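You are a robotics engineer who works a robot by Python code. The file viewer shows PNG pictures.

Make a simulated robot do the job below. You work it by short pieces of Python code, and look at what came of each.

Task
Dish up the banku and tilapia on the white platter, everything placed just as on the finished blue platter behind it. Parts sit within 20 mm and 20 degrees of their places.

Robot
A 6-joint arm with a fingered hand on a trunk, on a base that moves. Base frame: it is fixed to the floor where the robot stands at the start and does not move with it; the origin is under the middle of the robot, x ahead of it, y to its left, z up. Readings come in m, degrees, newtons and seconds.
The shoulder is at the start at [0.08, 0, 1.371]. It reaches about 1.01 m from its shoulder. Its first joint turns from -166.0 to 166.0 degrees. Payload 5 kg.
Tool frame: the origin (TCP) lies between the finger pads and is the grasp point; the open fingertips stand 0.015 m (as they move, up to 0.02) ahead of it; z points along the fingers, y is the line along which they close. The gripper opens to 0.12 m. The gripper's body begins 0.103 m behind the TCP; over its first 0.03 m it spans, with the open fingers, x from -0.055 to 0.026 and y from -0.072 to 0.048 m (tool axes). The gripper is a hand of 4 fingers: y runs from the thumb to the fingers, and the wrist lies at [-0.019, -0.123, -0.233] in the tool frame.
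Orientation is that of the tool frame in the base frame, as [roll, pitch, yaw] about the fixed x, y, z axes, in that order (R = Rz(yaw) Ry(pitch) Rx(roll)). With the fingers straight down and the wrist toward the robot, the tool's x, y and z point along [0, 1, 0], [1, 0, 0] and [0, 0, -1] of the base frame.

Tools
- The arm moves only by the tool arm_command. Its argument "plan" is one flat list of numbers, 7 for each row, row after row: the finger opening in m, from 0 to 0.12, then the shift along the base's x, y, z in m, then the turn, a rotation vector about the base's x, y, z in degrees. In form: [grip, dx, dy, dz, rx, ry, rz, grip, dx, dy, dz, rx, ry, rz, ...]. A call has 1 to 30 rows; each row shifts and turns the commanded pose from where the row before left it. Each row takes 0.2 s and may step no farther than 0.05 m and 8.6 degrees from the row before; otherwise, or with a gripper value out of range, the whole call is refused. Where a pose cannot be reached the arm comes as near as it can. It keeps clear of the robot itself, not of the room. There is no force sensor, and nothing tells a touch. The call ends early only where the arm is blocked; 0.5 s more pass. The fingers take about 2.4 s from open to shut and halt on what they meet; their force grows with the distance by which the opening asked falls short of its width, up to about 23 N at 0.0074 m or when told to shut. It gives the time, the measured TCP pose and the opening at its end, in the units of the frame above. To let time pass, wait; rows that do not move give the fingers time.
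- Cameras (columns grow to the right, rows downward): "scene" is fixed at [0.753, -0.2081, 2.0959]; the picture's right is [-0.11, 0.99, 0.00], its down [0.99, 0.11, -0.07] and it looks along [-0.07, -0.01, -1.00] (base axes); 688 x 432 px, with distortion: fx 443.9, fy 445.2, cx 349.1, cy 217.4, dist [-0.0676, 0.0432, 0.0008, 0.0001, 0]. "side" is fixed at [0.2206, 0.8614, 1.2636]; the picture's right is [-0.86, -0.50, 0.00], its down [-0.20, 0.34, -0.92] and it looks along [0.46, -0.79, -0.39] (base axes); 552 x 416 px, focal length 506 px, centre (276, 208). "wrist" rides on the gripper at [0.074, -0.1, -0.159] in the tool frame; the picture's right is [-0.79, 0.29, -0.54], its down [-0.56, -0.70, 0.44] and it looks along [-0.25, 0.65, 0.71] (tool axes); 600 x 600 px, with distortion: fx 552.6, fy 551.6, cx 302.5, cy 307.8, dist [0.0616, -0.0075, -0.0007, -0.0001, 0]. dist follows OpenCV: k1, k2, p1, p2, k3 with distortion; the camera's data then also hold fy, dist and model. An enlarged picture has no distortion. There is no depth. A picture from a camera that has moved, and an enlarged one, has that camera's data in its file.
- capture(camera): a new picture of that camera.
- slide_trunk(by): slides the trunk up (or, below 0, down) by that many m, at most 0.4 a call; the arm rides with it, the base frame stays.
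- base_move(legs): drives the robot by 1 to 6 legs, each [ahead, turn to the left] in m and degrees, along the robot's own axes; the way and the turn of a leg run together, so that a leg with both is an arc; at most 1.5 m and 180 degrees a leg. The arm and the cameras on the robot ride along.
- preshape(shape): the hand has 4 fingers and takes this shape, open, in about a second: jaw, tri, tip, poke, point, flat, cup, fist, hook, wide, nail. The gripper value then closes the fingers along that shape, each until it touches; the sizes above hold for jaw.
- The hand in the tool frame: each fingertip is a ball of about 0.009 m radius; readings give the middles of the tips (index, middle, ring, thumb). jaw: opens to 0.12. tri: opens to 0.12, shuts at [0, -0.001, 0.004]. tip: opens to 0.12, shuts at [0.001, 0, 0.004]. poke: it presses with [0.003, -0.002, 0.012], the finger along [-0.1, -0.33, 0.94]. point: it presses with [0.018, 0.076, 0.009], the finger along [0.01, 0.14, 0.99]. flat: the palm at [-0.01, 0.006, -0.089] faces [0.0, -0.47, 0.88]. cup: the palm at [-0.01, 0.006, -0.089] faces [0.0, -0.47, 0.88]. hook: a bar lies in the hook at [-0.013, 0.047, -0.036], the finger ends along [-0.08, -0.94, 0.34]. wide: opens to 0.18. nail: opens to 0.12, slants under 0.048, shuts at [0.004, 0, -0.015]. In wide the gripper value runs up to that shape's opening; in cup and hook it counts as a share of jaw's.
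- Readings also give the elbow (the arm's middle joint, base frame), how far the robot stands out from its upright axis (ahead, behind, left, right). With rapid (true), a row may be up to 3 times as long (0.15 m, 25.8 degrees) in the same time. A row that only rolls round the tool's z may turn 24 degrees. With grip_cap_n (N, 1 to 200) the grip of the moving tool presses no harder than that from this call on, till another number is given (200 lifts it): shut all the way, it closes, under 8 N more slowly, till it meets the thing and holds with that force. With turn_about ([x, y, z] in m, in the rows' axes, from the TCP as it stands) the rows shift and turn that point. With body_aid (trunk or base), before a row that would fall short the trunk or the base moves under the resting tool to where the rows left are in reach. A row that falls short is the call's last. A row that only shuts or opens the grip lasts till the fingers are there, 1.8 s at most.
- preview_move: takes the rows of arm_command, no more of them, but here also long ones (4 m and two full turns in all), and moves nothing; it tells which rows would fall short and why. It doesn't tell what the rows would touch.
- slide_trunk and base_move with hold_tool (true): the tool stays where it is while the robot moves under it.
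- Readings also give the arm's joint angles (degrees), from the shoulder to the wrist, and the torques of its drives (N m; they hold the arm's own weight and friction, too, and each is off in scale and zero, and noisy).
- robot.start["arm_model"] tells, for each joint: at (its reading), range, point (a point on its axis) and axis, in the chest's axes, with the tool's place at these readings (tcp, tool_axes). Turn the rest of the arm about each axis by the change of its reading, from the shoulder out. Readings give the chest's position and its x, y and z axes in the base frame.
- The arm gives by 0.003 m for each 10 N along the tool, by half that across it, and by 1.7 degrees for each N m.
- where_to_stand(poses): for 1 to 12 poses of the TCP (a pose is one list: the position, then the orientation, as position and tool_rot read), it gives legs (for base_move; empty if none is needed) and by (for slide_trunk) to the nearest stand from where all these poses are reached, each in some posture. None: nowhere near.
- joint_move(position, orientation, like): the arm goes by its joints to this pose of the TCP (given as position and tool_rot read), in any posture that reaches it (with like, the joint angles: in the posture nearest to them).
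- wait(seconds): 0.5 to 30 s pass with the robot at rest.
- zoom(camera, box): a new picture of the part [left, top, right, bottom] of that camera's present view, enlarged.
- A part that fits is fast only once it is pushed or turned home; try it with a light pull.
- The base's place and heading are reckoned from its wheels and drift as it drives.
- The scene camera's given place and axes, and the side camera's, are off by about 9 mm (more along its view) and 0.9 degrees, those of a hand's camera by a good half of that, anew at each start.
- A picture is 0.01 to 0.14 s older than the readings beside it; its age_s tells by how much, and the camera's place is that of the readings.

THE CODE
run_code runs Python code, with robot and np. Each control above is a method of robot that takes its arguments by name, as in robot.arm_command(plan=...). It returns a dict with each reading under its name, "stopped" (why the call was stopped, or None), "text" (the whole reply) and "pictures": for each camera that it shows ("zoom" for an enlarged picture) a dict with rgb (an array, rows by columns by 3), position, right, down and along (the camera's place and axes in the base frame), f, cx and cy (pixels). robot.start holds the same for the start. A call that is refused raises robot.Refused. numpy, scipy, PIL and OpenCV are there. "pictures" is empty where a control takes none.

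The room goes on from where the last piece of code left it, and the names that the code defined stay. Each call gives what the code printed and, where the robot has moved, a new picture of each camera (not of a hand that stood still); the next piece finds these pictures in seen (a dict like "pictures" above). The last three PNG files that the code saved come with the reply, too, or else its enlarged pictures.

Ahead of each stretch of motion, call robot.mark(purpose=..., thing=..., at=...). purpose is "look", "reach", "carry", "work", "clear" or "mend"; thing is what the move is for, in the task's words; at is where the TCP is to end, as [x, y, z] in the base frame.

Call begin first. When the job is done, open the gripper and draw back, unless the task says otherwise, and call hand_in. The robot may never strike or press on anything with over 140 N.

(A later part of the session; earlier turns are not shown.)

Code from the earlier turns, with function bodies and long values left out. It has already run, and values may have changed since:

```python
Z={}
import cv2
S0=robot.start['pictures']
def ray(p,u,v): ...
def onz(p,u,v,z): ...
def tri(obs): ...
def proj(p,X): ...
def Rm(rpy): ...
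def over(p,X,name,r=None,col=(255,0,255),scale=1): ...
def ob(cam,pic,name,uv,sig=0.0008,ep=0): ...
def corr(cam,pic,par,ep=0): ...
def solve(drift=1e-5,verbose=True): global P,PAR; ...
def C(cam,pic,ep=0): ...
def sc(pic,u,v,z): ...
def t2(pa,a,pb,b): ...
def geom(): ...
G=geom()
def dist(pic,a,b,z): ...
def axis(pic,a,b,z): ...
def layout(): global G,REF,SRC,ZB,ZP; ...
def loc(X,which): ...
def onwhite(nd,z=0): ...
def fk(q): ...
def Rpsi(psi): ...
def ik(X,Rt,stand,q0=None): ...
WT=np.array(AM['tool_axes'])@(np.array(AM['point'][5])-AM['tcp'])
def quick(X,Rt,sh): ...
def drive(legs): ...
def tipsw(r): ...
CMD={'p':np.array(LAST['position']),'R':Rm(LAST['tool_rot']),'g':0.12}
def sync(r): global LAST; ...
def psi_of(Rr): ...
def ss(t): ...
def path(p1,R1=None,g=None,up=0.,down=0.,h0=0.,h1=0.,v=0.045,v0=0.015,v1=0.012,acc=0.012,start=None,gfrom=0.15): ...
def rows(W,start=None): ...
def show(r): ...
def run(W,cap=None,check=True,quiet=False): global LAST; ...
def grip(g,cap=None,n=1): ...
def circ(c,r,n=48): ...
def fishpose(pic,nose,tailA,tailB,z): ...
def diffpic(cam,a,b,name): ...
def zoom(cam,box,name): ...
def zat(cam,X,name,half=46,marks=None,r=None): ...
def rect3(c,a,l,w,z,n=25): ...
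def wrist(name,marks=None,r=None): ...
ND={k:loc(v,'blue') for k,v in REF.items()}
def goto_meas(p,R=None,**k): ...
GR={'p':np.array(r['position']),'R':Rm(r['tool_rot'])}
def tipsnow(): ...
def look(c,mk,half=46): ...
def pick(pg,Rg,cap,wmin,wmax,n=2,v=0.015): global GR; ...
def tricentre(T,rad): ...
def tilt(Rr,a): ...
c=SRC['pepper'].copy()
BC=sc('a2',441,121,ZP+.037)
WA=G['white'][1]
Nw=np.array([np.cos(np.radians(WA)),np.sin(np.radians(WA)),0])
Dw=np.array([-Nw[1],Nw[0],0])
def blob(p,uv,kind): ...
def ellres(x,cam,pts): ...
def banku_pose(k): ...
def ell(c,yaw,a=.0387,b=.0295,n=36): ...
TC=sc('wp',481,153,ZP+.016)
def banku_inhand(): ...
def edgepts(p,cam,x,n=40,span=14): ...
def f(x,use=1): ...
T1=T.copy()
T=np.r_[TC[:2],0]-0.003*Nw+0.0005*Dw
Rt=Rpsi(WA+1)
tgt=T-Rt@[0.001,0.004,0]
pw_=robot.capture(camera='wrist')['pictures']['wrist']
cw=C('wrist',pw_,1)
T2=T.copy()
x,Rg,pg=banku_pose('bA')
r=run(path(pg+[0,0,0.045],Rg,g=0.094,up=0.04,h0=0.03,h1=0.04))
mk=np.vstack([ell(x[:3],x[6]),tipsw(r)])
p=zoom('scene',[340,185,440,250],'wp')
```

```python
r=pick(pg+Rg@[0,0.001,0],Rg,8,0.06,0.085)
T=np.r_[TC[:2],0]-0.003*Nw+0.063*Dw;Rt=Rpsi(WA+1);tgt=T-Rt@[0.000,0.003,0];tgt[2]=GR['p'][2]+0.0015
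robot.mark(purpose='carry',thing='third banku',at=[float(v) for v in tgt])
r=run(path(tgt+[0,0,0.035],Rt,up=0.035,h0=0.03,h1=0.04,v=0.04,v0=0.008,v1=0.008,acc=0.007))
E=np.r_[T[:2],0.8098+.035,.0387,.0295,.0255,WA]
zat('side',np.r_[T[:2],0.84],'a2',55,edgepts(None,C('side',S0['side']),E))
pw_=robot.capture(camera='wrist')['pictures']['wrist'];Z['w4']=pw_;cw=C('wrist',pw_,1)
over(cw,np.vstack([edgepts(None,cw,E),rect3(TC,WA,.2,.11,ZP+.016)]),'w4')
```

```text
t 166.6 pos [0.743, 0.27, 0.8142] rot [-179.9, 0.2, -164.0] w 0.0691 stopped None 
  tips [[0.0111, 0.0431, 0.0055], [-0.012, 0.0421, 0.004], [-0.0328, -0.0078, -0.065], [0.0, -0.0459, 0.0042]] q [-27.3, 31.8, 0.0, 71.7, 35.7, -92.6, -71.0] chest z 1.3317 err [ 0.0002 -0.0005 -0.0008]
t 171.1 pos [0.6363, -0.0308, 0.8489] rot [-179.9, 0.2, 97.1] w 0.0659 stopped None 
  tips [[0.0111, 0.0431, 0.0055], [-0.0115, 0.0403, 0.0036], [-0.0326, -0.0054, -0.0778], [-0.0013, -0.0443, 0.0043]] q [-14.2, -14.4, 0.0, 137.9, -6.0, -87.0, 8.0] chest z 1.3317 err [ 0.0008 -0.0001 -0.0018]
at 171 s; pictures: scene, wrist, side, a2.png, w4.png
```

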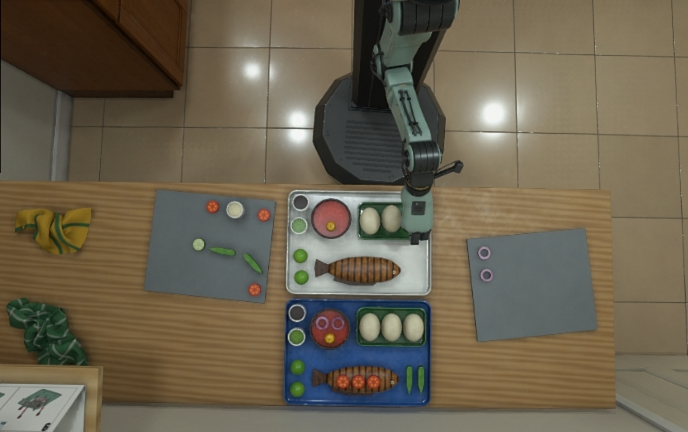

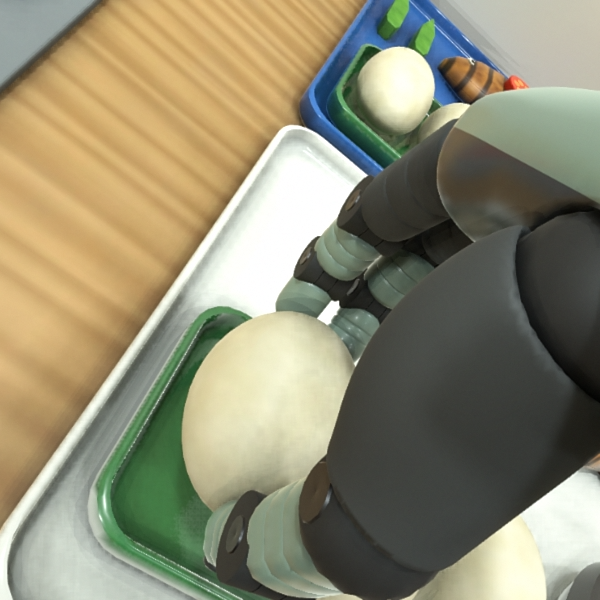

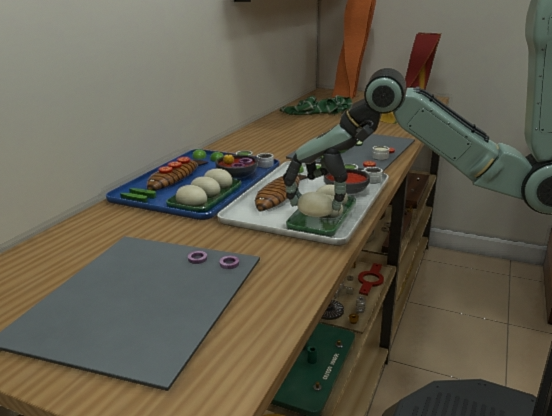

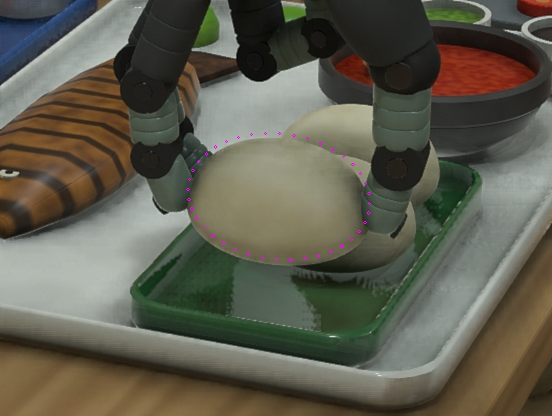

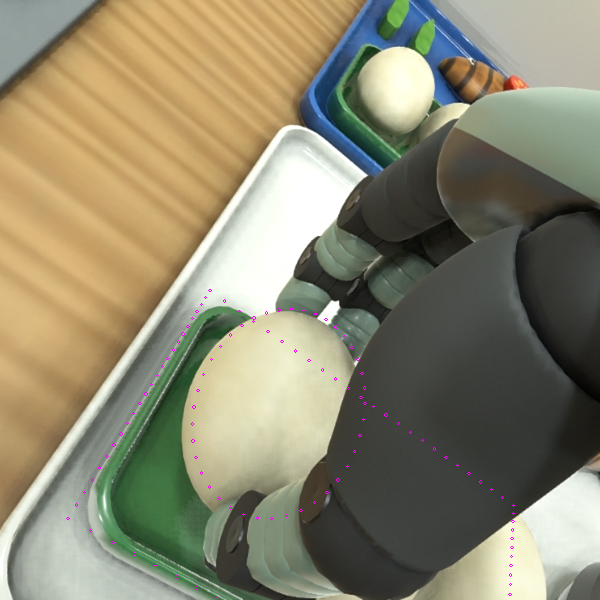

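```python
r=run(path(tgt-0.002*Dw+[0.0005,0,0.0008],Rpsi(WA-1),down=0.015,v=0.015,v1=0.005))
robot.mark(purpose='clear',thing='third banku',at=[float(tgt[0]),float(tgt[1]),0.87])
r=grip(0.086)
r=run(path(CMD['p']+[0,0,0.055]))
r=robot.preshape(shape='nail');LAST=r;CMD['g']=0.12;show(r)
c=SRC['on1'].copy();Rg=Rpsi(55)
robot.mark(purpose='reach',thing='onion ring',at=[float(c[0]),float(c[1]),0.795])
r=run(path(np.r_[c[:2],0.825],Rg,g=0.046,h0=0.02,h1=0.05,gfrom=0))
print(tipsw(r))
mk=np.vstack([circ(c,.018,24),circ(SRC['on2'],.018,24),tipsw(r)])
wrist('w4',mk);zat('side',c+[0,0,.03],'a1',50,tipsw(r),0.009)
p=zoom('scene',[280,185,440,285],'wp')
```

```text
would fall short: row 4 (row 4: the arm would meet the robot's body; short by 0.004 m and 0.0 degrees; the last pose is in reach with the trunk moved by -0.05 m; with body_aid the robot looks for a place from which the rows are in reach)
fingertips at the last pose, as now bent (base frame): [[0.679, -0.019, 0.811], [0.678, -0.042, 0.812], [0.635, -0.067, 0.894], [0.593, -0.038, 0.812]]
Traceback (most recent call last):
  File "code61", line 2, in <module>
    r=run(path(tgt-0.002*Dw+[0.0005,0,0.0008],Rpsi(WA-1),down=0.015,v=0.015,v1=0.005))
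  File "code14", line 47, in run
    if 'short' in pv['text'] and 'no row' not in pv['text'].lower(): print(pv['text']);raise RuntimeError('preview')
                                                                                       ^^^^^^^^^^^^^^^^^^^^^^^^^^^^^
RuntimeError: preview
at 171 s; pictures: scene, wrist, side
```

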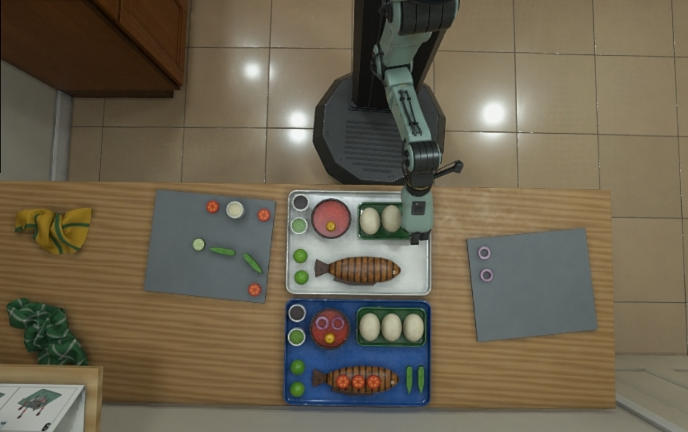

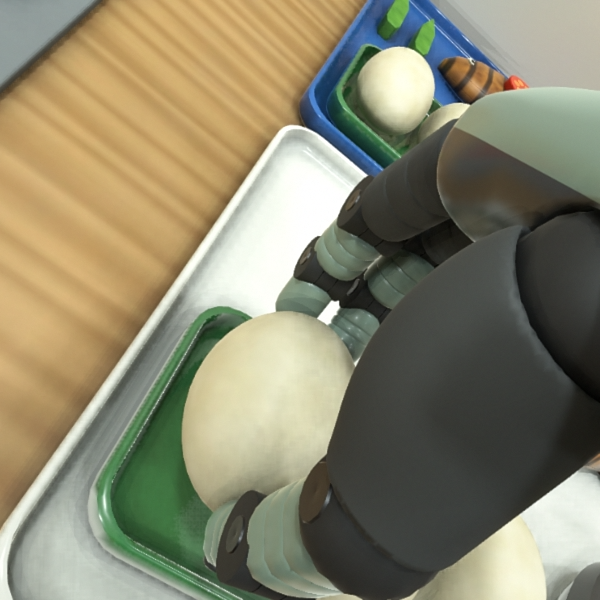

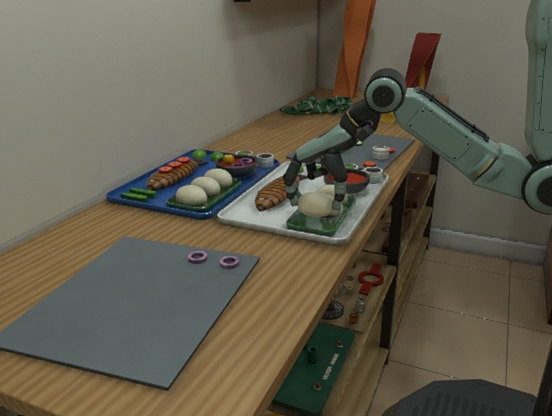

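```python
Rt=tilt(Rpsi(WA-1),2.5);print(Rt@WT,Rpsi(WA-1)@WT)
r=run(path(tgt-0.002*Dw+[0.0015,0,0.0008],Rt,down=0.015,v=0.015,v1=0.005))
robot.mark(purpose='clear',thing='third banku',at=[float(tgt[0]),float(tgt[1]),0.87])
r=grip(0.086)
r=run(path(CMD['p']+[0,0,0.055]))
r=robot.preshape(shape='nail');LAST=r;CMD['g']=0.12;show(r)
c=SRC['on1'].copy();Rg=Rpsi(55)
robot.mark(purpose='reach',thing='onion ring',at=[float(c[0]),float(c[1]),0.795])
r=run(path(np.r_[c[:2],0.825],Rg,g=0.046,h0=0.02,h1=0.06,gfrom=0))
print(tipsw(r))
mk=np.vstack([circ(c,.018,24),circ(SRC['on2'],.018,24),tipsw(r)])
wrist('w4',mk);zat('side',c+[0,0,.03],'a1',50,tipsw(r),0.009)
p=zoom('scene',[280,185,440,285],'wp')
```

```text
[-0.1104 -0.0299  0.2381] [-0.1206 -0.0308  0.233 ]
t 172.5 pos [0.6387, -0.0336, 0.8166] rot [-177.5, 0.1, 95.2] w 0.066 stopped None 
  tips [[0.0111, 0.0431, 0.0055], [-0.0115, 0.0403, 0.0036], [-0.0326, -0.0054, -0.0778], [-0.0013, -0.0443, 0.0043]] q [-14.2, -14.5, 0.0, 133.0, -6.7, -84.5, 10.0] chest z 1.3317 err [ 0.0015 -0.0009  0.0001]
t 174.2 pos [0.638, -0.0331, 0.8163] rot [-177.5, 0.1, 95.2] w 0.0881 stopped None 
  tips [[0.0116, 0.0514, 0.0047], [-0.0113, 0.0525, 0.0046], [-0.0326, -0.0082, -0.0663], [0.0003, -0.0534, 0.0035]] q [-14.3, -14.7, 0.0, 133.0, -6.7, -84.5, 10.1] chest z 1.3317 err [ 0.0008 -0.0004 -0.0002]
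t 175.5 pos [0.638, -0.033, 0.8713] rot [-177.4, 0.3, 95.4] w 0.0888 stopped None 
  tips [[0.0103, 0.052, 0.0045], [-0.0106, 0.0523, 0.0055], [-0.0326, -0.0082, -0.0663], [0.0003, -0.0534, 0.0035]] q [-14.2, -10.3, 0.0, 139.6, -6.6, -95.4, 8.7] chest z 1.3317 err [ 0.0008 -0.0003 -0.0002]
t 176.4 pos [0.6379, -0.033, 0.8714] rot [-177.4, 0.3, 95.4] w 0.109 stopped None 
  tips [[0.0011, 0.0666, 0.0039], [-0.012, -0.0029, -0.0509], [-0.0326, -0.0082, -0.0663], [0.0003, -0.0688, 0.0023]] q [-14.2, -10.3, 0.0, 139.6, -6.7, -95.5, 8.7] chest z 1.3317 err [ 0.0007 -0.0003 -0.0001]
t 179.0 pos [0.7089, 0.1867, 0.8244] rot [-179.7, -0.2, 145.0] w 0.0466 stopped None 
  tips [[0.0033, 0.0325, -0.0159], [-0.0119, -0.0036, -0.056], [-0.0333, -0.0085, -0.0659], [0.0026, -0.0331, -0.0156]] q [-27.0, 9.3, 0.0, 108.0, 15.1, -83.5, -22.4] chest z 1.3317 err [-0.      0.0006 -0.0006]
[[0.7249 0.2153 0.8401]
 [0.7169 0.1771 0.8804]
 [0.7317 0.1608 0.8902]
 [0.6879 0.1611 0.8402]]
at 179 s; pictures: scene, wrist, side, w4.png, a1.png, wp.png
```

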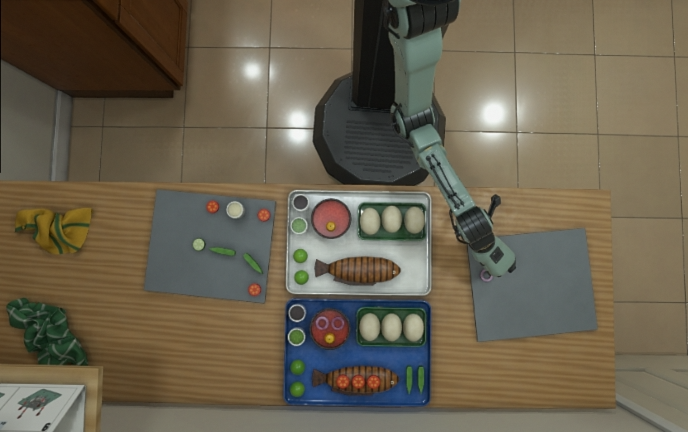

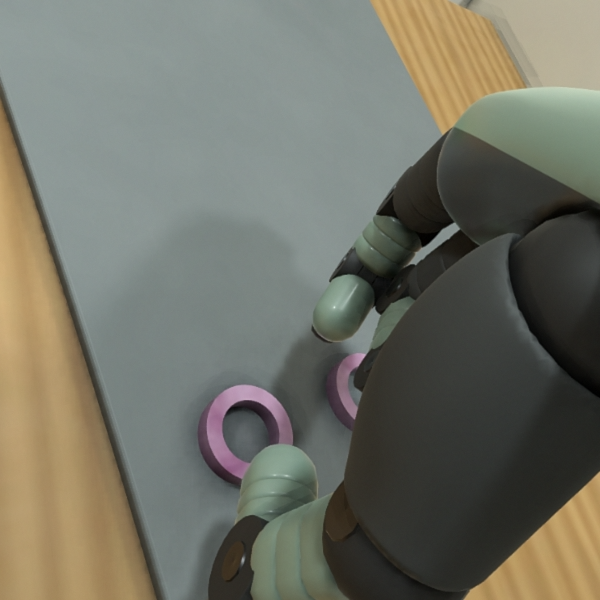

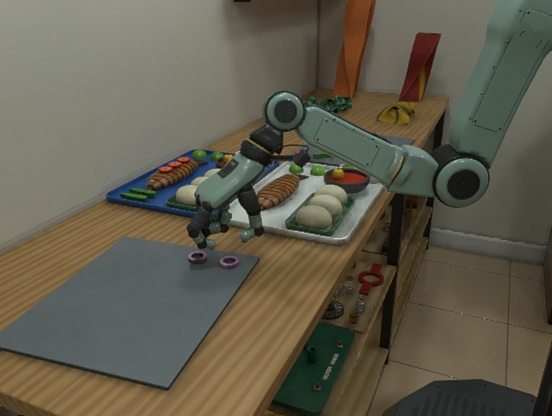

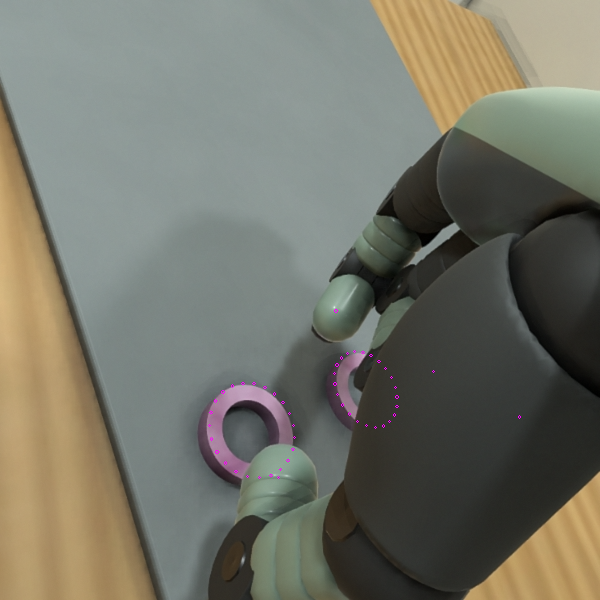

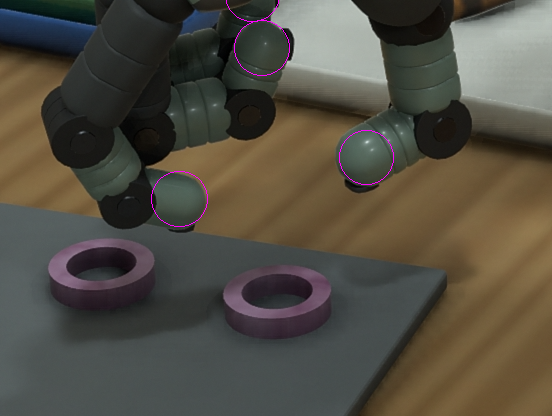

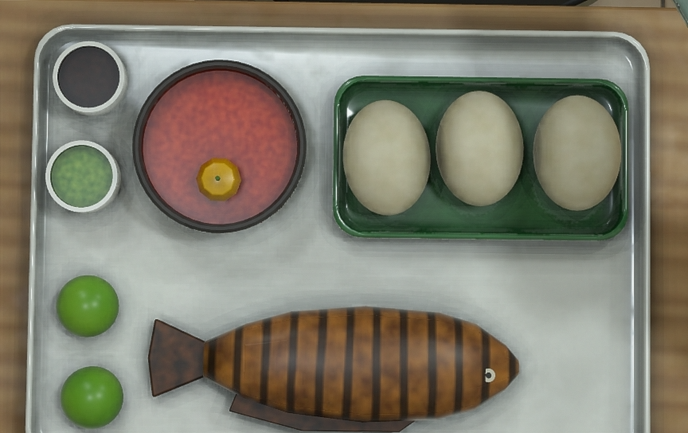

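```python
def fitrect(name,c,a,l,w,z,span=0.006):
    """outer outline of a rectangular dish from the strongest outer edges"""
    p=Z[name];cam=C('scene',p);im=cv2.GaussianBlur(p['rgb'].astype(np.float32),(0,0),0.8);ar=np.radians(a)
    N=np.array([np.cos(ar),np.sin(ar),0]);D=np.array([-N[1],N[0],0]);c3=np.r_[c[:2],z];out={}
    from scipy.ndimage import map_coordinates
    for key,(u,h,v,hl) in {'far':(N,w/2,D,l/2),'near':(-N,w/2,D,l/2),'left':(D,l/2,N,w/2),'right':(-D,l/2,N,w/2)}.items():
        ts=np.linspace(-span,span,61);res=[]
        for s in (-0.6,0.6):
            prof=0
            for ds in np.linspace(-.15,.15,9):
                uv=proj(cam,c3+np.outer(h+ts,u)+v*hl*(s+ds))-0.5
                prof=prof+np.stack([map_coordinates(im[...,k],[uv[:,1],uv[:,0]],order=1) for k in range(3)],1)
            g=np.abs(np.gradient(prof[:,2],axis=0));res.append(ts[np.argmax(g)])
        out[key]=np.array(res)
    return out
zoom('scene',[275,180,440,305],'white3');zoom('scene',[275,290,440,415],'blue3')
print('white',fitrect('white3',G['white'][0],WA,.42,.30,ZB+.01,.004))
print('blue',fitrect('blue3',G['blue'][0],G['blue'][1],.42,.30,ZB+.01,.004))
print('tray',loc(sc('wp',481,157.5,ZP+.016),'white')-ND['tray'])
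for k,uv in (('b1',(387,157.5)),('b2',(480,148.5)),('b3',(577,153))): print(k,loc(sc('wp',*uv,0.8098),'white')-ND[k])
```

```text
white {'far': array([0.0004, 0.0003]), 'near': array([-0.0008, -0.0004]), 'left': array([-0.0004, -0.0003]), 'right': array([0.0003, 0.0001])}
blue {'far': array([-0.0007, -0.0003]), 'near': array([-0.0032, -0.0036]), 'left': array([-0.0028, -0.0036]), 'right': array([-0.0033, -0.0003])}
tray [ 0.0127 -0.0011]
b1 [ 0.0148 -0.0029]
b2 [ 0.0079 -0.0023]
b3 [0.01   0.0015]
at 179 s; pictures: white3.png, blue3.png
```

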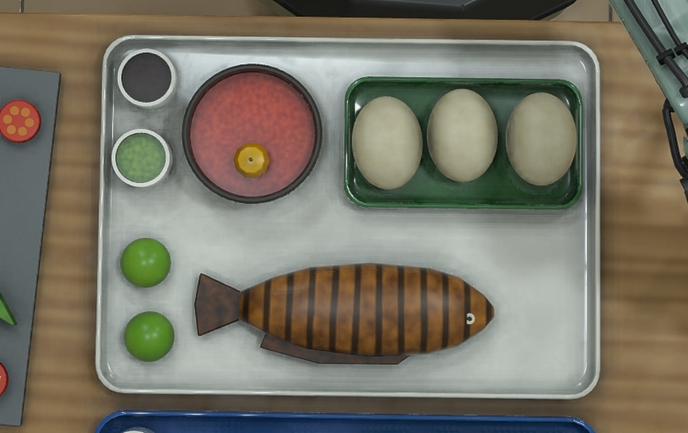

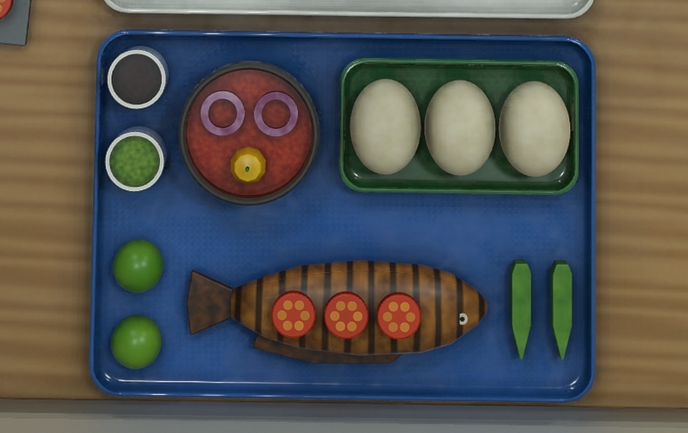

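```python
r=robot.preshape(shape='tip');LAST=r;CMD['g']=0.12;show(r)
c=SRC['on1'].copy();c[:2]+=[-0.0007,0.0007]
Rg=Rpsi(55)
r=run(path(np.r_[c[:2],0.817],Rg,g=0.048,gfrom=0,v=0.004,v0=0.003,v1=0.003)+[(np.r_[c[:2],0.817],Rg,0.048)])
print(tipsw(r))
mk=np.vstack([circ(c,.018,24),tipsw(r)])
wrist('w4',mk);zat('side',c+[0,0,.03],'a1',50,tipsw(r),0.009)
```

```text
t 179.9 pos [0.709, 0.1864, 0.8249] rot [180.0, -0.2, 144.9] w 0.1181 stopped None 
  tips [[-0.001, 0.0681, 0.0032], [-0.0119, -0.0036, -0.056], [-0.0333, -0.0085, -0.0659], [0.0017, -0.0679, 0.0023]] q [-26.9, 9.2, 0.0, 108.2, 15.1, -83.4, -22.4] chest z 1.3317 err [ 0.0001  0.0003 -0.0001]
t 181.2 pos [0.7079, 0.1859, 0.8165] rot [180.0, -0.2, 144.9] w 0.0566 stopped None 
  tips [[-0.0005, 0.0375, 0.0056], [-0.0119, -0.0036, -0.056], [-0.0333, -0.0085, -0.0659], [-0.0002, -0.0367, 0.0045]] q [-27.0, 8.8, 0.0, 107.3, 15.1, -82.2, -22.6] chest z 1.3317 err [-0.0003 -0.0009 -0.0005]
[[0.7299 0.2163 0.8109]
 [0.7157 0.176  0.8725]
 [0.7304 0.1597 0.8823]
 [0.6869 0.1558 0.812 ]]
at 182 s; pictures: scene, wrist, side, w4.png, a1.png
```

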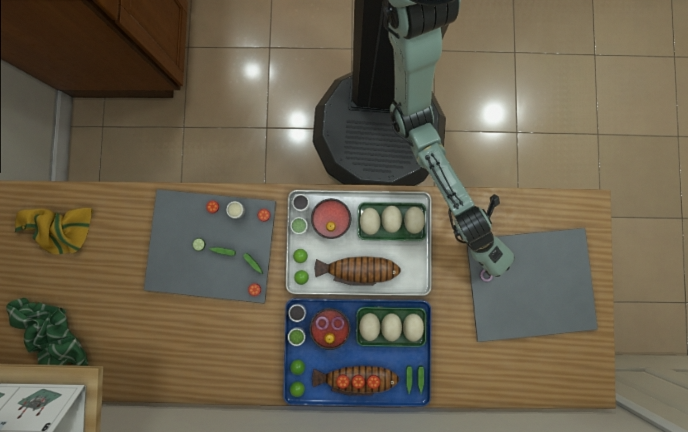

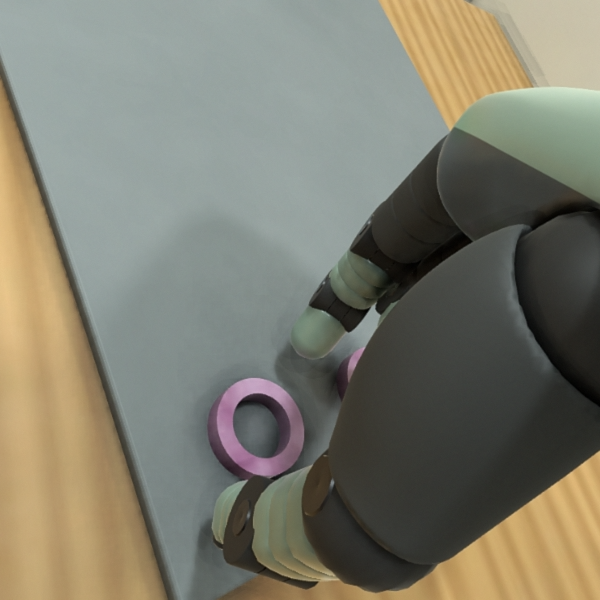

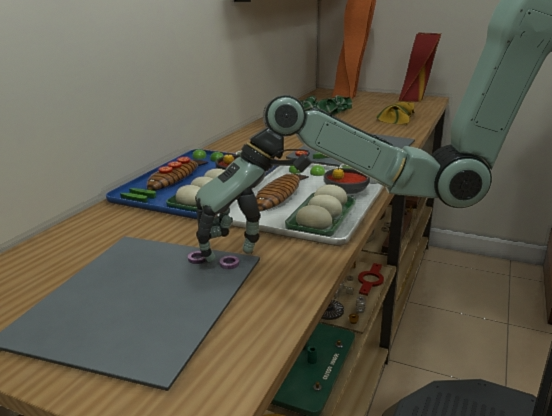

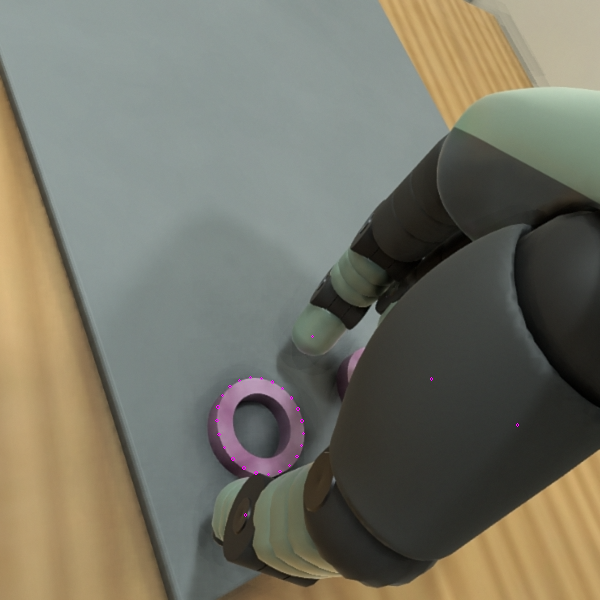

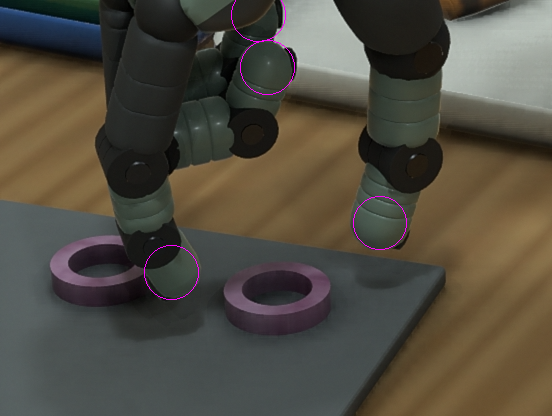

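```python
pg=np.r_[c[:2],0.8025]
r=pick(pg,Rg,5,0.02,0.045,v=0.006);print(tipsw(r))
zat('side',c+[0,0,.01],'a1',36)
robot.mark(purpose='carry',thing='onion ring',at=[float(BC[0]-0.014),float(BC[1]-0.024),0.83])
r=run(path(CMD['p']+[0,0,0.024],v=0.008,v0=0.006,acc=0.005))
zat('side',c+[0,0,.02],'a2',36)
```

```text
t 183.5 pos [0.7088, 0.1859, 0.8039] rot [179.9, -0.3, 144.9] w 0.04 stopped None 
  tips [[0.0007, 0.0292, 0.0048], [-0.0104, -0.0046, -0.0547], [-0.033, -0.0081, -0.0658], [0.0006, -0.0276, 0.0032]] q [-27.0, 8.3, 0.0, 105.5, 15.3, -79.9, -23.3] chest z 1.3317 err [ 0.0004 -0.0016  0.001 ]
[[0.725  0.2102 0.7992]
 [0.7148 0.1759 0.8585]
 [0.7314 0.16   0.8695]
 [0.6924 0.1637 0.8007]]
t 184.8 pos [0.7092, 0.1869, 0.8263] rot [180.0, -0.2, 144.9] w 0.0242 stopped None 
  tips [[0.0014, 0.0212, 0.0037], [-0.0109, -0.0051, -0.0571], [-0.0329, -0.0089, -0.0656], [0.0, -0.0196, 0.003]] q [-27.1, 9.4, 0.0, 108.3, 15.0, -83.7, -22.2] chest z 1.3317 err [ 0.0008 -0.0006 -0.0005]
at 185 s; pictures: scene, wrist, side, a1.png, a2.png
```

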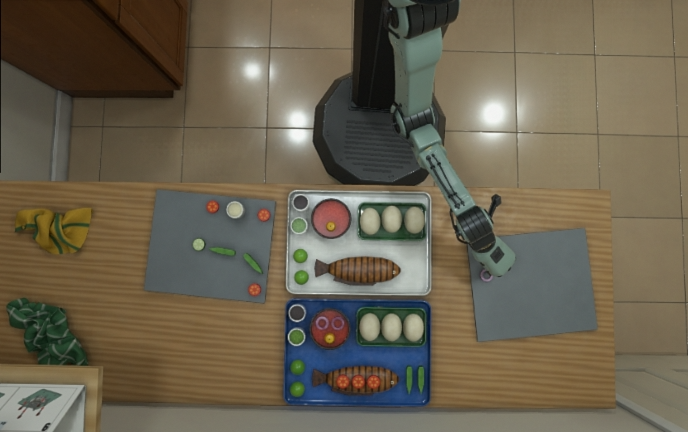

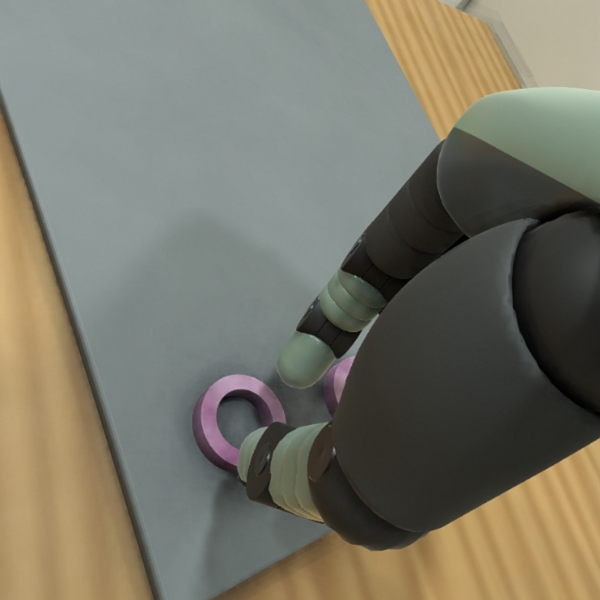

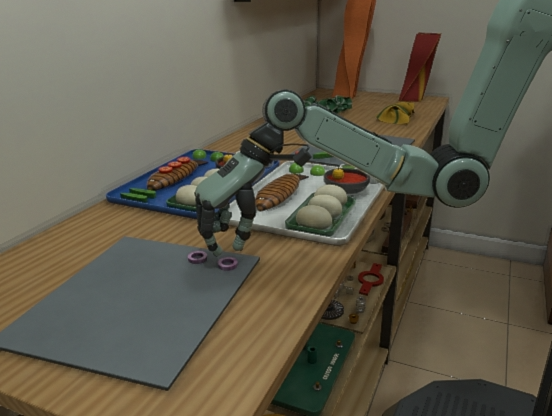

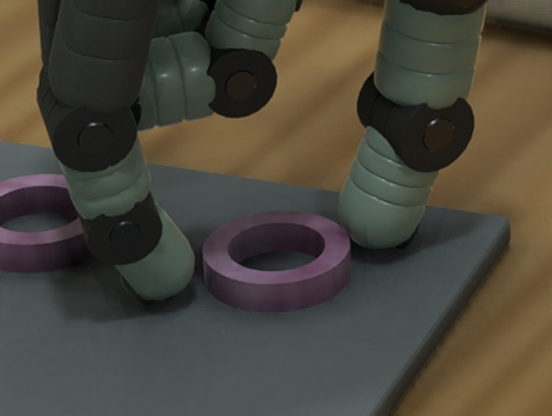

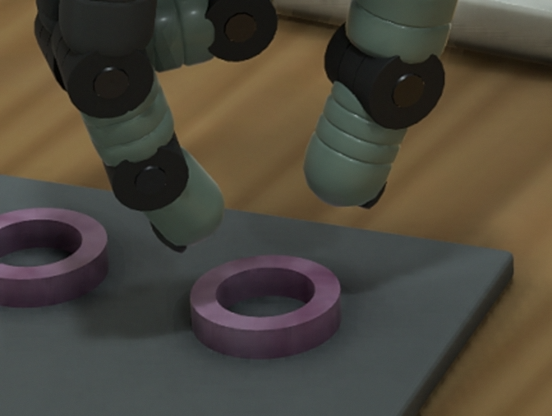

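```python
def findring(kind,c,name='w4'):
    p=robot.capture(camera='wrist')['pictures']['wrist'];Z[name]=p;cw=C('wrist',p,1);return p,cw
cs=C('side','a2');c2=onz(cs,265,290,c[2]);print(c2,c)
robot.mark(purpose='mend',thing='onion ring',at=[float(c2[0]),float(c2[1]),0.803])
Rg=tilt(Rpsi(55),-2.5)
r=run(path(np.r_[c2[:2],0.818],Rg,g=0.047,gfrom=0,v=0.004,v0=0.003,v1=0.003),cap=10)
wrist('w4',circ(c2,.018,24));zat('side',c2+[0,0,.01],'a1',36,circ(c2,.018,24));tipsnow()
```

```text
[0.7083 0.1927 0.7968] [0.7082 0.1868 0.7968]
t 186.0 pos [0.7082, 0.1915, 0.8171] rot [177.7, 0.0, 144.9] w 0.0464 stopped None 
  tips [[0.0007, 0.0331, 0.005], [-0.0106, -0.0045, -0.0558], [-0.0331, -0.0077, -0.0648], [-0.0017, -0.0334, 0.0032]] q [-27.2, 7.8, 0.0, 107.9, 15.8, -79.6, -22.8] chest z 1.3317 err [-0.0001 -0.0012 -0.0009]
every row is in reach
fingertips at the last pose, as now bent (base frame): [[0.728, 0.218, 0.814], [0.714, 0.18, 0.873], [0.73, 0.164, 0.882], [0.691, 0.164, 0.813]]
at 186 s; pictures: scene, wrist, side, w4.png, a1.png
```

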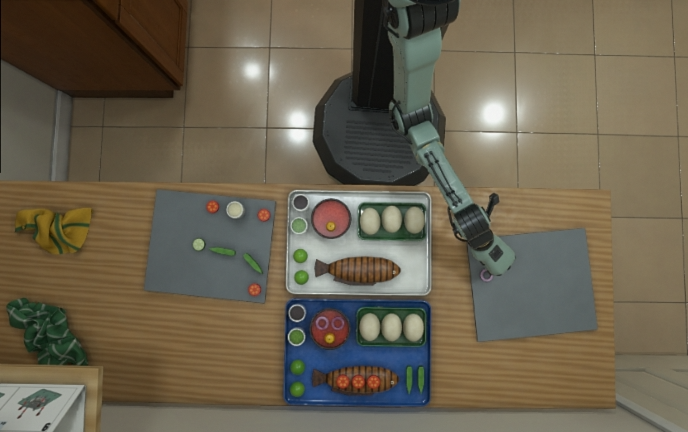

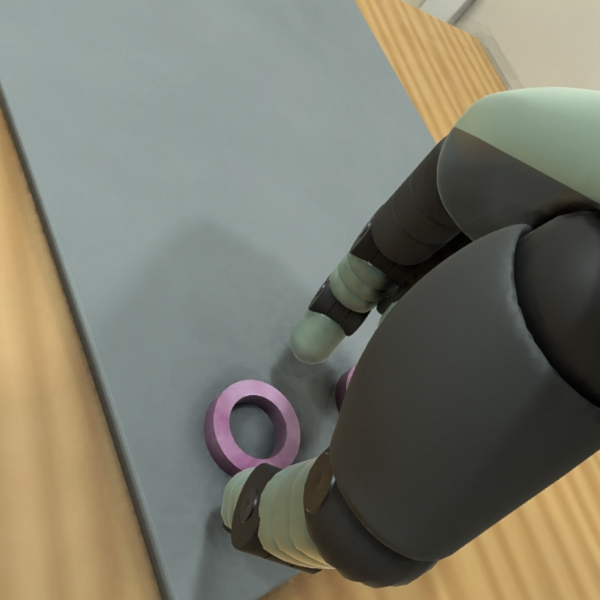

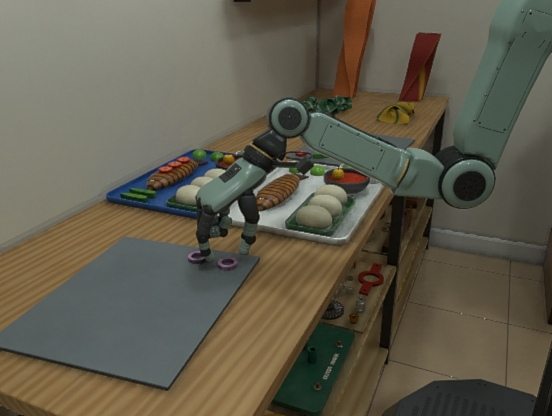

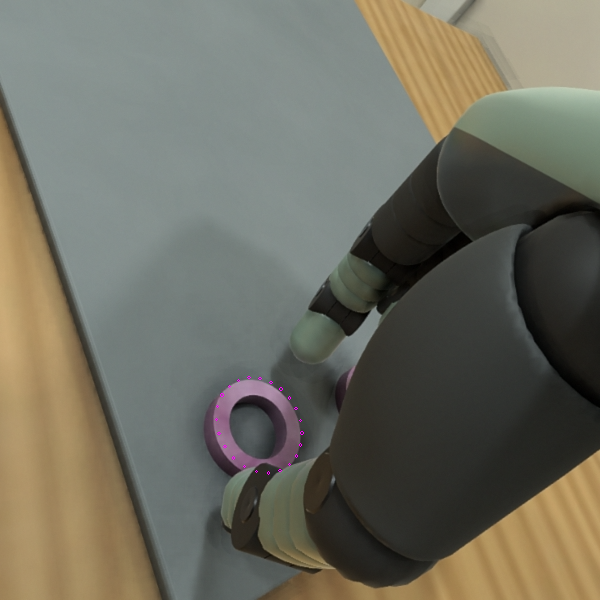

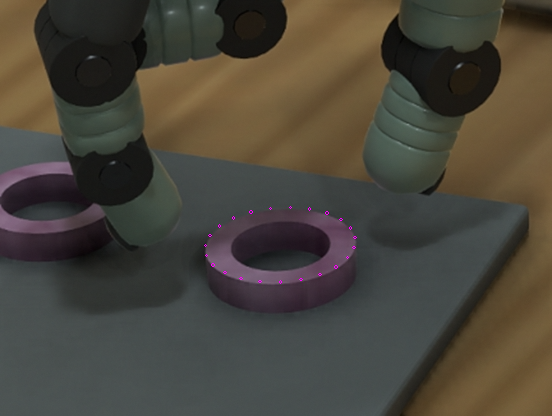

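```python
def gap(r): T=np.array(r['fingertips']);return T[0,1]-T[3,1]-0.018
def pinch(pg,Rg,cap,expect,n=5,v=0.006):
    global GR
    r=run(goto_meas(pg,Rg,v=v),quiet=True);print('down at',r['position'])
    r=grip(0.0,cap=cap,n=n)
    for i in range(3):
        if gap(r)<expect+0.001: break
        r=grip(0.0,n=3)
    GR={'p':np.array(r['position']),'R':Rm(r['tool_rot']),'tips':np.array(r['fingertips'])};print('gap',gap(r));return r
c=c2+[-0.001,0.0005,0];pg=np.r_[c[:2],0.8030]
r=pinch(pg,Rg,6,0.035)
zat('side',c+[0,0,.01],'a1',36);print(tipsw(r))
```

```text
down at [0.7073, 0.1929, 0.8038]
t 189.2 pos [0.7072, 0.1928, 0.8038] rot [177.7, -0.1, 144.8] w 0.0266 stopped None 
  tips [[0.0017, 0.02, 0.0051], [-0.0113, -0.004, -0.0656], [-0.0329, -0.0066, -0.0747], [0.0003, -0.0258, 0.0034]] q [-27.3, 7.3, 0.0, 106.2, 15.9, -77.4, -23.3] chest z 1.3317 err [-0.0002 -0.0012  0.0002]
gap 0.027800000000000002
[[0.7174 0.2103 0.7995]
 [0.7127 0.1808 0.8692]
 [0.7287 0.1659 0.8781]
 [0.6922 0.172  0.7994]]
at 189 s; pictures: scene, wrist, side, a1.png
```

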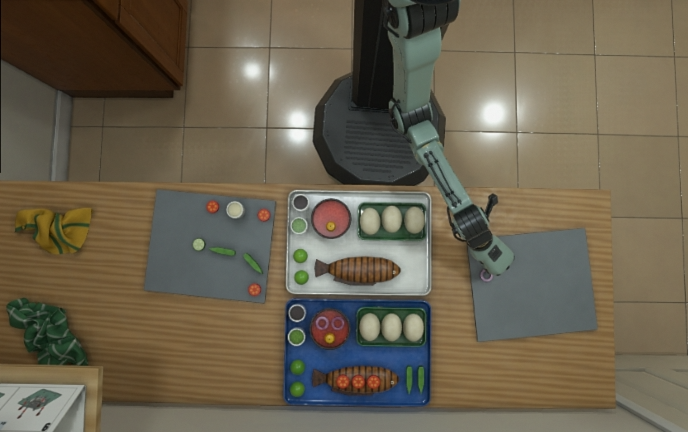

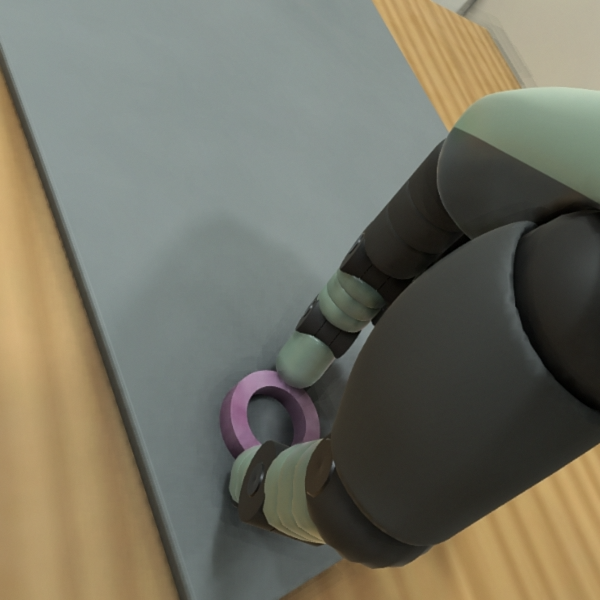

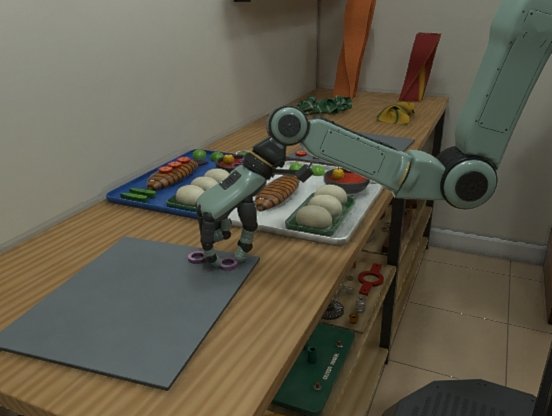

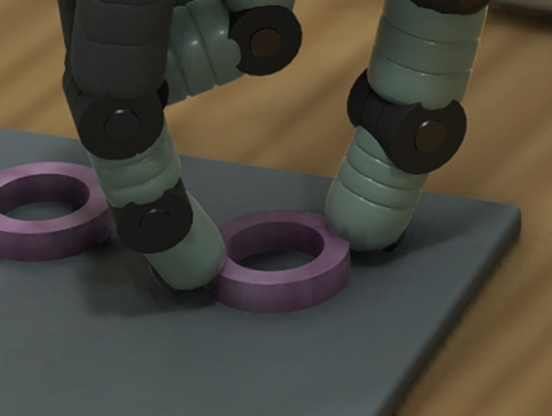

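```python
robot.mark(purpose='carry',thing='onion ring',at=[float(BC[0]-0.014),float(BC[1]-0.024),0.83])
r=run(path(CMD['p']+[0,0,0.024],v=0.008,v0=0.006,acc=0.005))
zat('side',c+[0,0,.02],'a2',36);print(gap(r))
```

```text
t 190.6 pos [0.7077, 0.1936, 0.8272] rot [177.7, -0.1, 144.8] w 0.0029 stopped None 
  tips [[0.0017, 0.0099, 0.0056], [-0.0119, -0.0042, -0.0551], [-0.0322, -0.0082, -0.0656], [-0.0002, -0.014, 0.0044]] q [-27.4, 8.3, 0.0, 108.9, 15.6, -80.9, -22.2] chest z 1.3317 err [ 0.0003 -0.0004 -0.0004]
0.0059000000000000025
at 191 s; pictures: scene, wrist, side, a2.png
```

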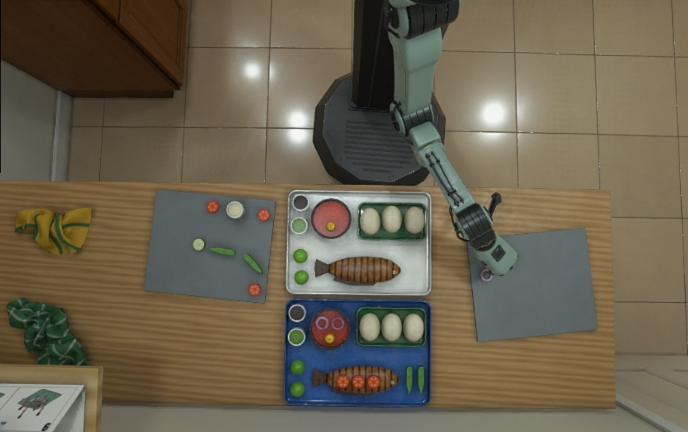

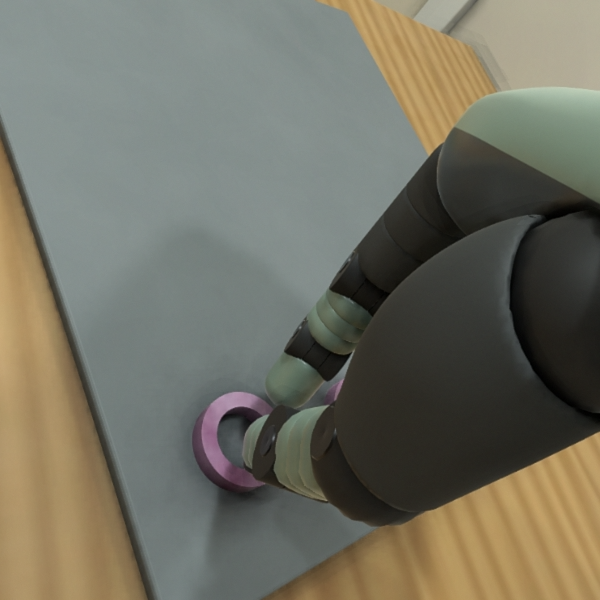

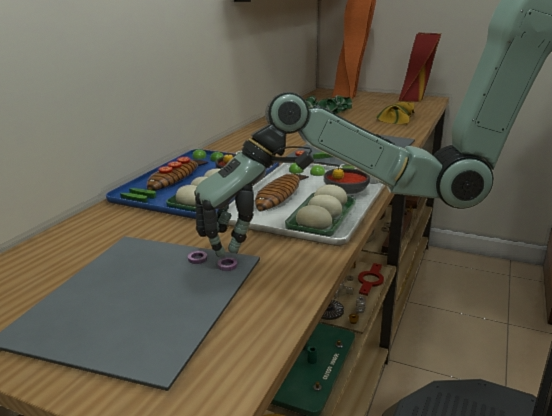

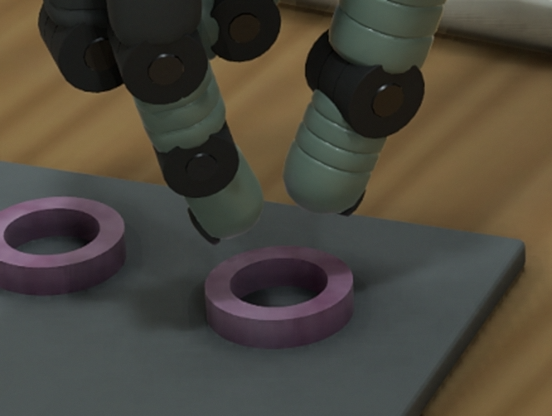

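```python
c=onz(C('side','a2'),279,281,c[2]);c[:2]+=[-0.001,0.0005];print(c)
robot.mark(purpose='mend',thing='onion ring',at=[float(c[0]),float(c[1]),0.783])
r=robot.preshape(shape='nail');LAST=r;CMD['g']=0.12
Rg=Rpsi(55);pg=c-Rg@[0.003,0,0];pg[2]=0.800
r=run(path(pg,Rg,g=0.046,gfrom=0,v=0.005,v0=0.002,v1=0.004,acc=0.001)+[(pg,Rg,0.046)],cap=10)
print(tipsw(r))
wrist('w4',circ(c,.018,24));zat('side',c+[0,0,.01],'a1',40,circ(c,.018,24))
```

```text
[0.7066 0.1947 0.7968]
t 194.1 pos [0.7089, 0.192, 0.7992] rot [-179.7, 0.0, 144.8] w 0.0468 stopped None 
  tips [[0.0017, 0.0317, -0.0151], [-0.0119, -0.0042, -0.0551], [-0.0327, -0.0076, -0.0651], [0.0019, -0.033, -0.0172]] q [-27.7, 8.7, 0.0, 104.7, 14.6, -79.4, -22.8] chest z 1.3317 err [-0.0002 -0.001  -0.0008]
[[0.7258 0.2189 0.8141]
 [0.7164 0.1819 0.8543]
 [0.7314 0.1672 0.8643]
 [0.6884 0.1662 0.8166]]
at 194 s; pictures: scene, wrist, side, w4.png, a1.png
```

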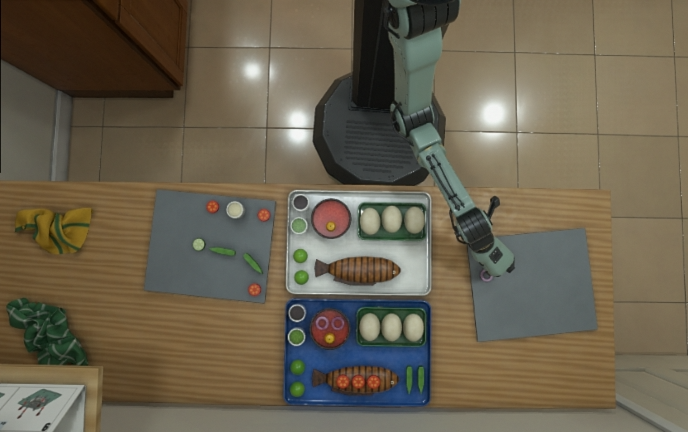

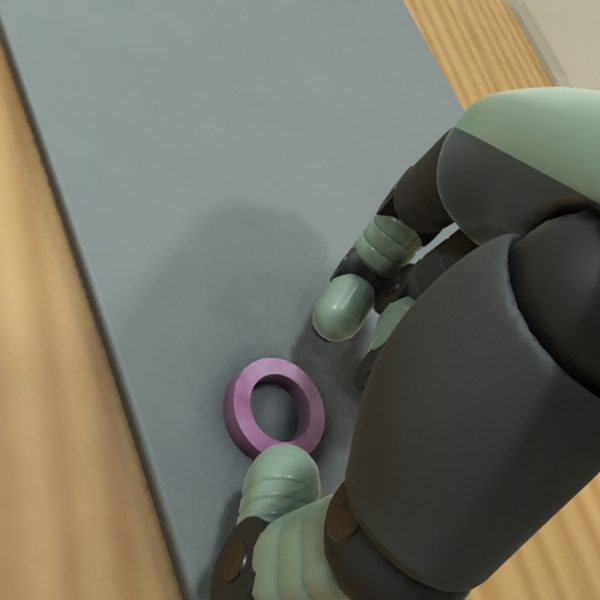

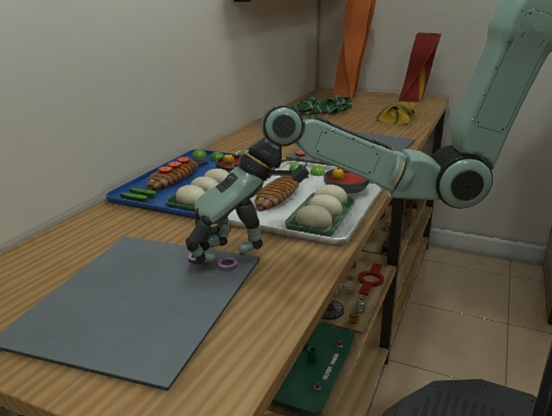

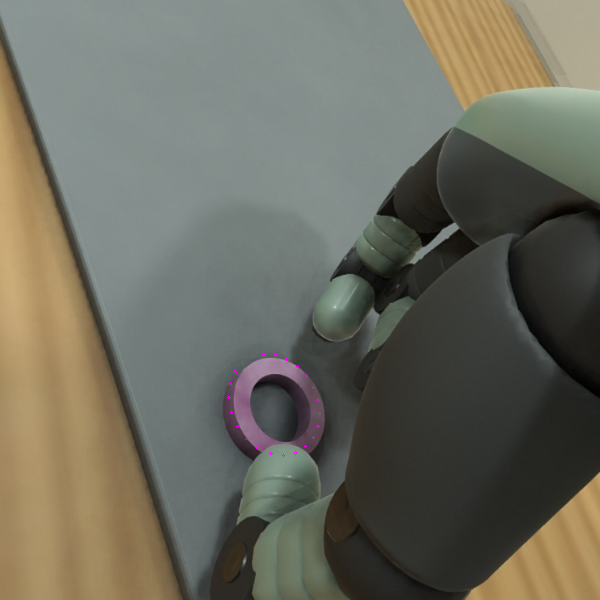

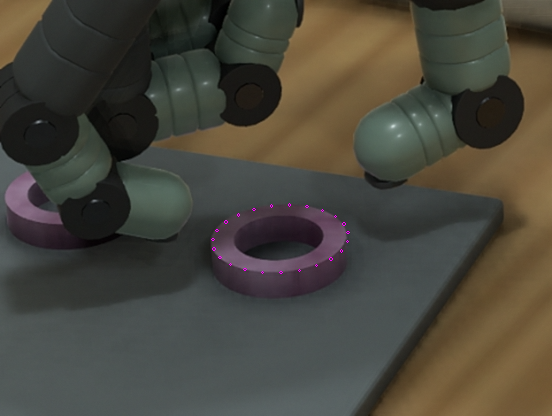

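```python
c[:2]+=[0.001,-0.0012];pg=c-Rg@[0.0025,0,0];pg[2]=0.7795
r=pinch(pg,Rg,5,0.034,n=4)
zat('side',c+[0,0,.01],'a1',40);print(tipsw(r))
```

```text
down at [0.7102, 0.1904, 0.7824]
t 197.0 pos [0.7099, 0.1904, 0.7819] rot [180.0, 0.0, 144.8] w 0.0286 stopped None 
  tips [[0.0045, 0.0229, -0.0146], [-0.0111, -0.0041, -0.0652], [-0.0332, -0.0073, -0.0729], [0.0025, -0.0249, -0.0167]] q [-27.6, 8.1, 0.0, 102.2, 15.0, -76.4, -23.8] chest z 1.3317 err [ 0.0001 -0.0023  0.0018]
gap 0.029799999999999997
[[0.7194 0.2117 0.7965]
 [0.7166 0.1807 0.8471]
 [0.7328 0.1653 0.8548]
 [0.6935 0.1715 0.7986]]
at 197 s; pictures: scene, wrist, side, a1.png
```

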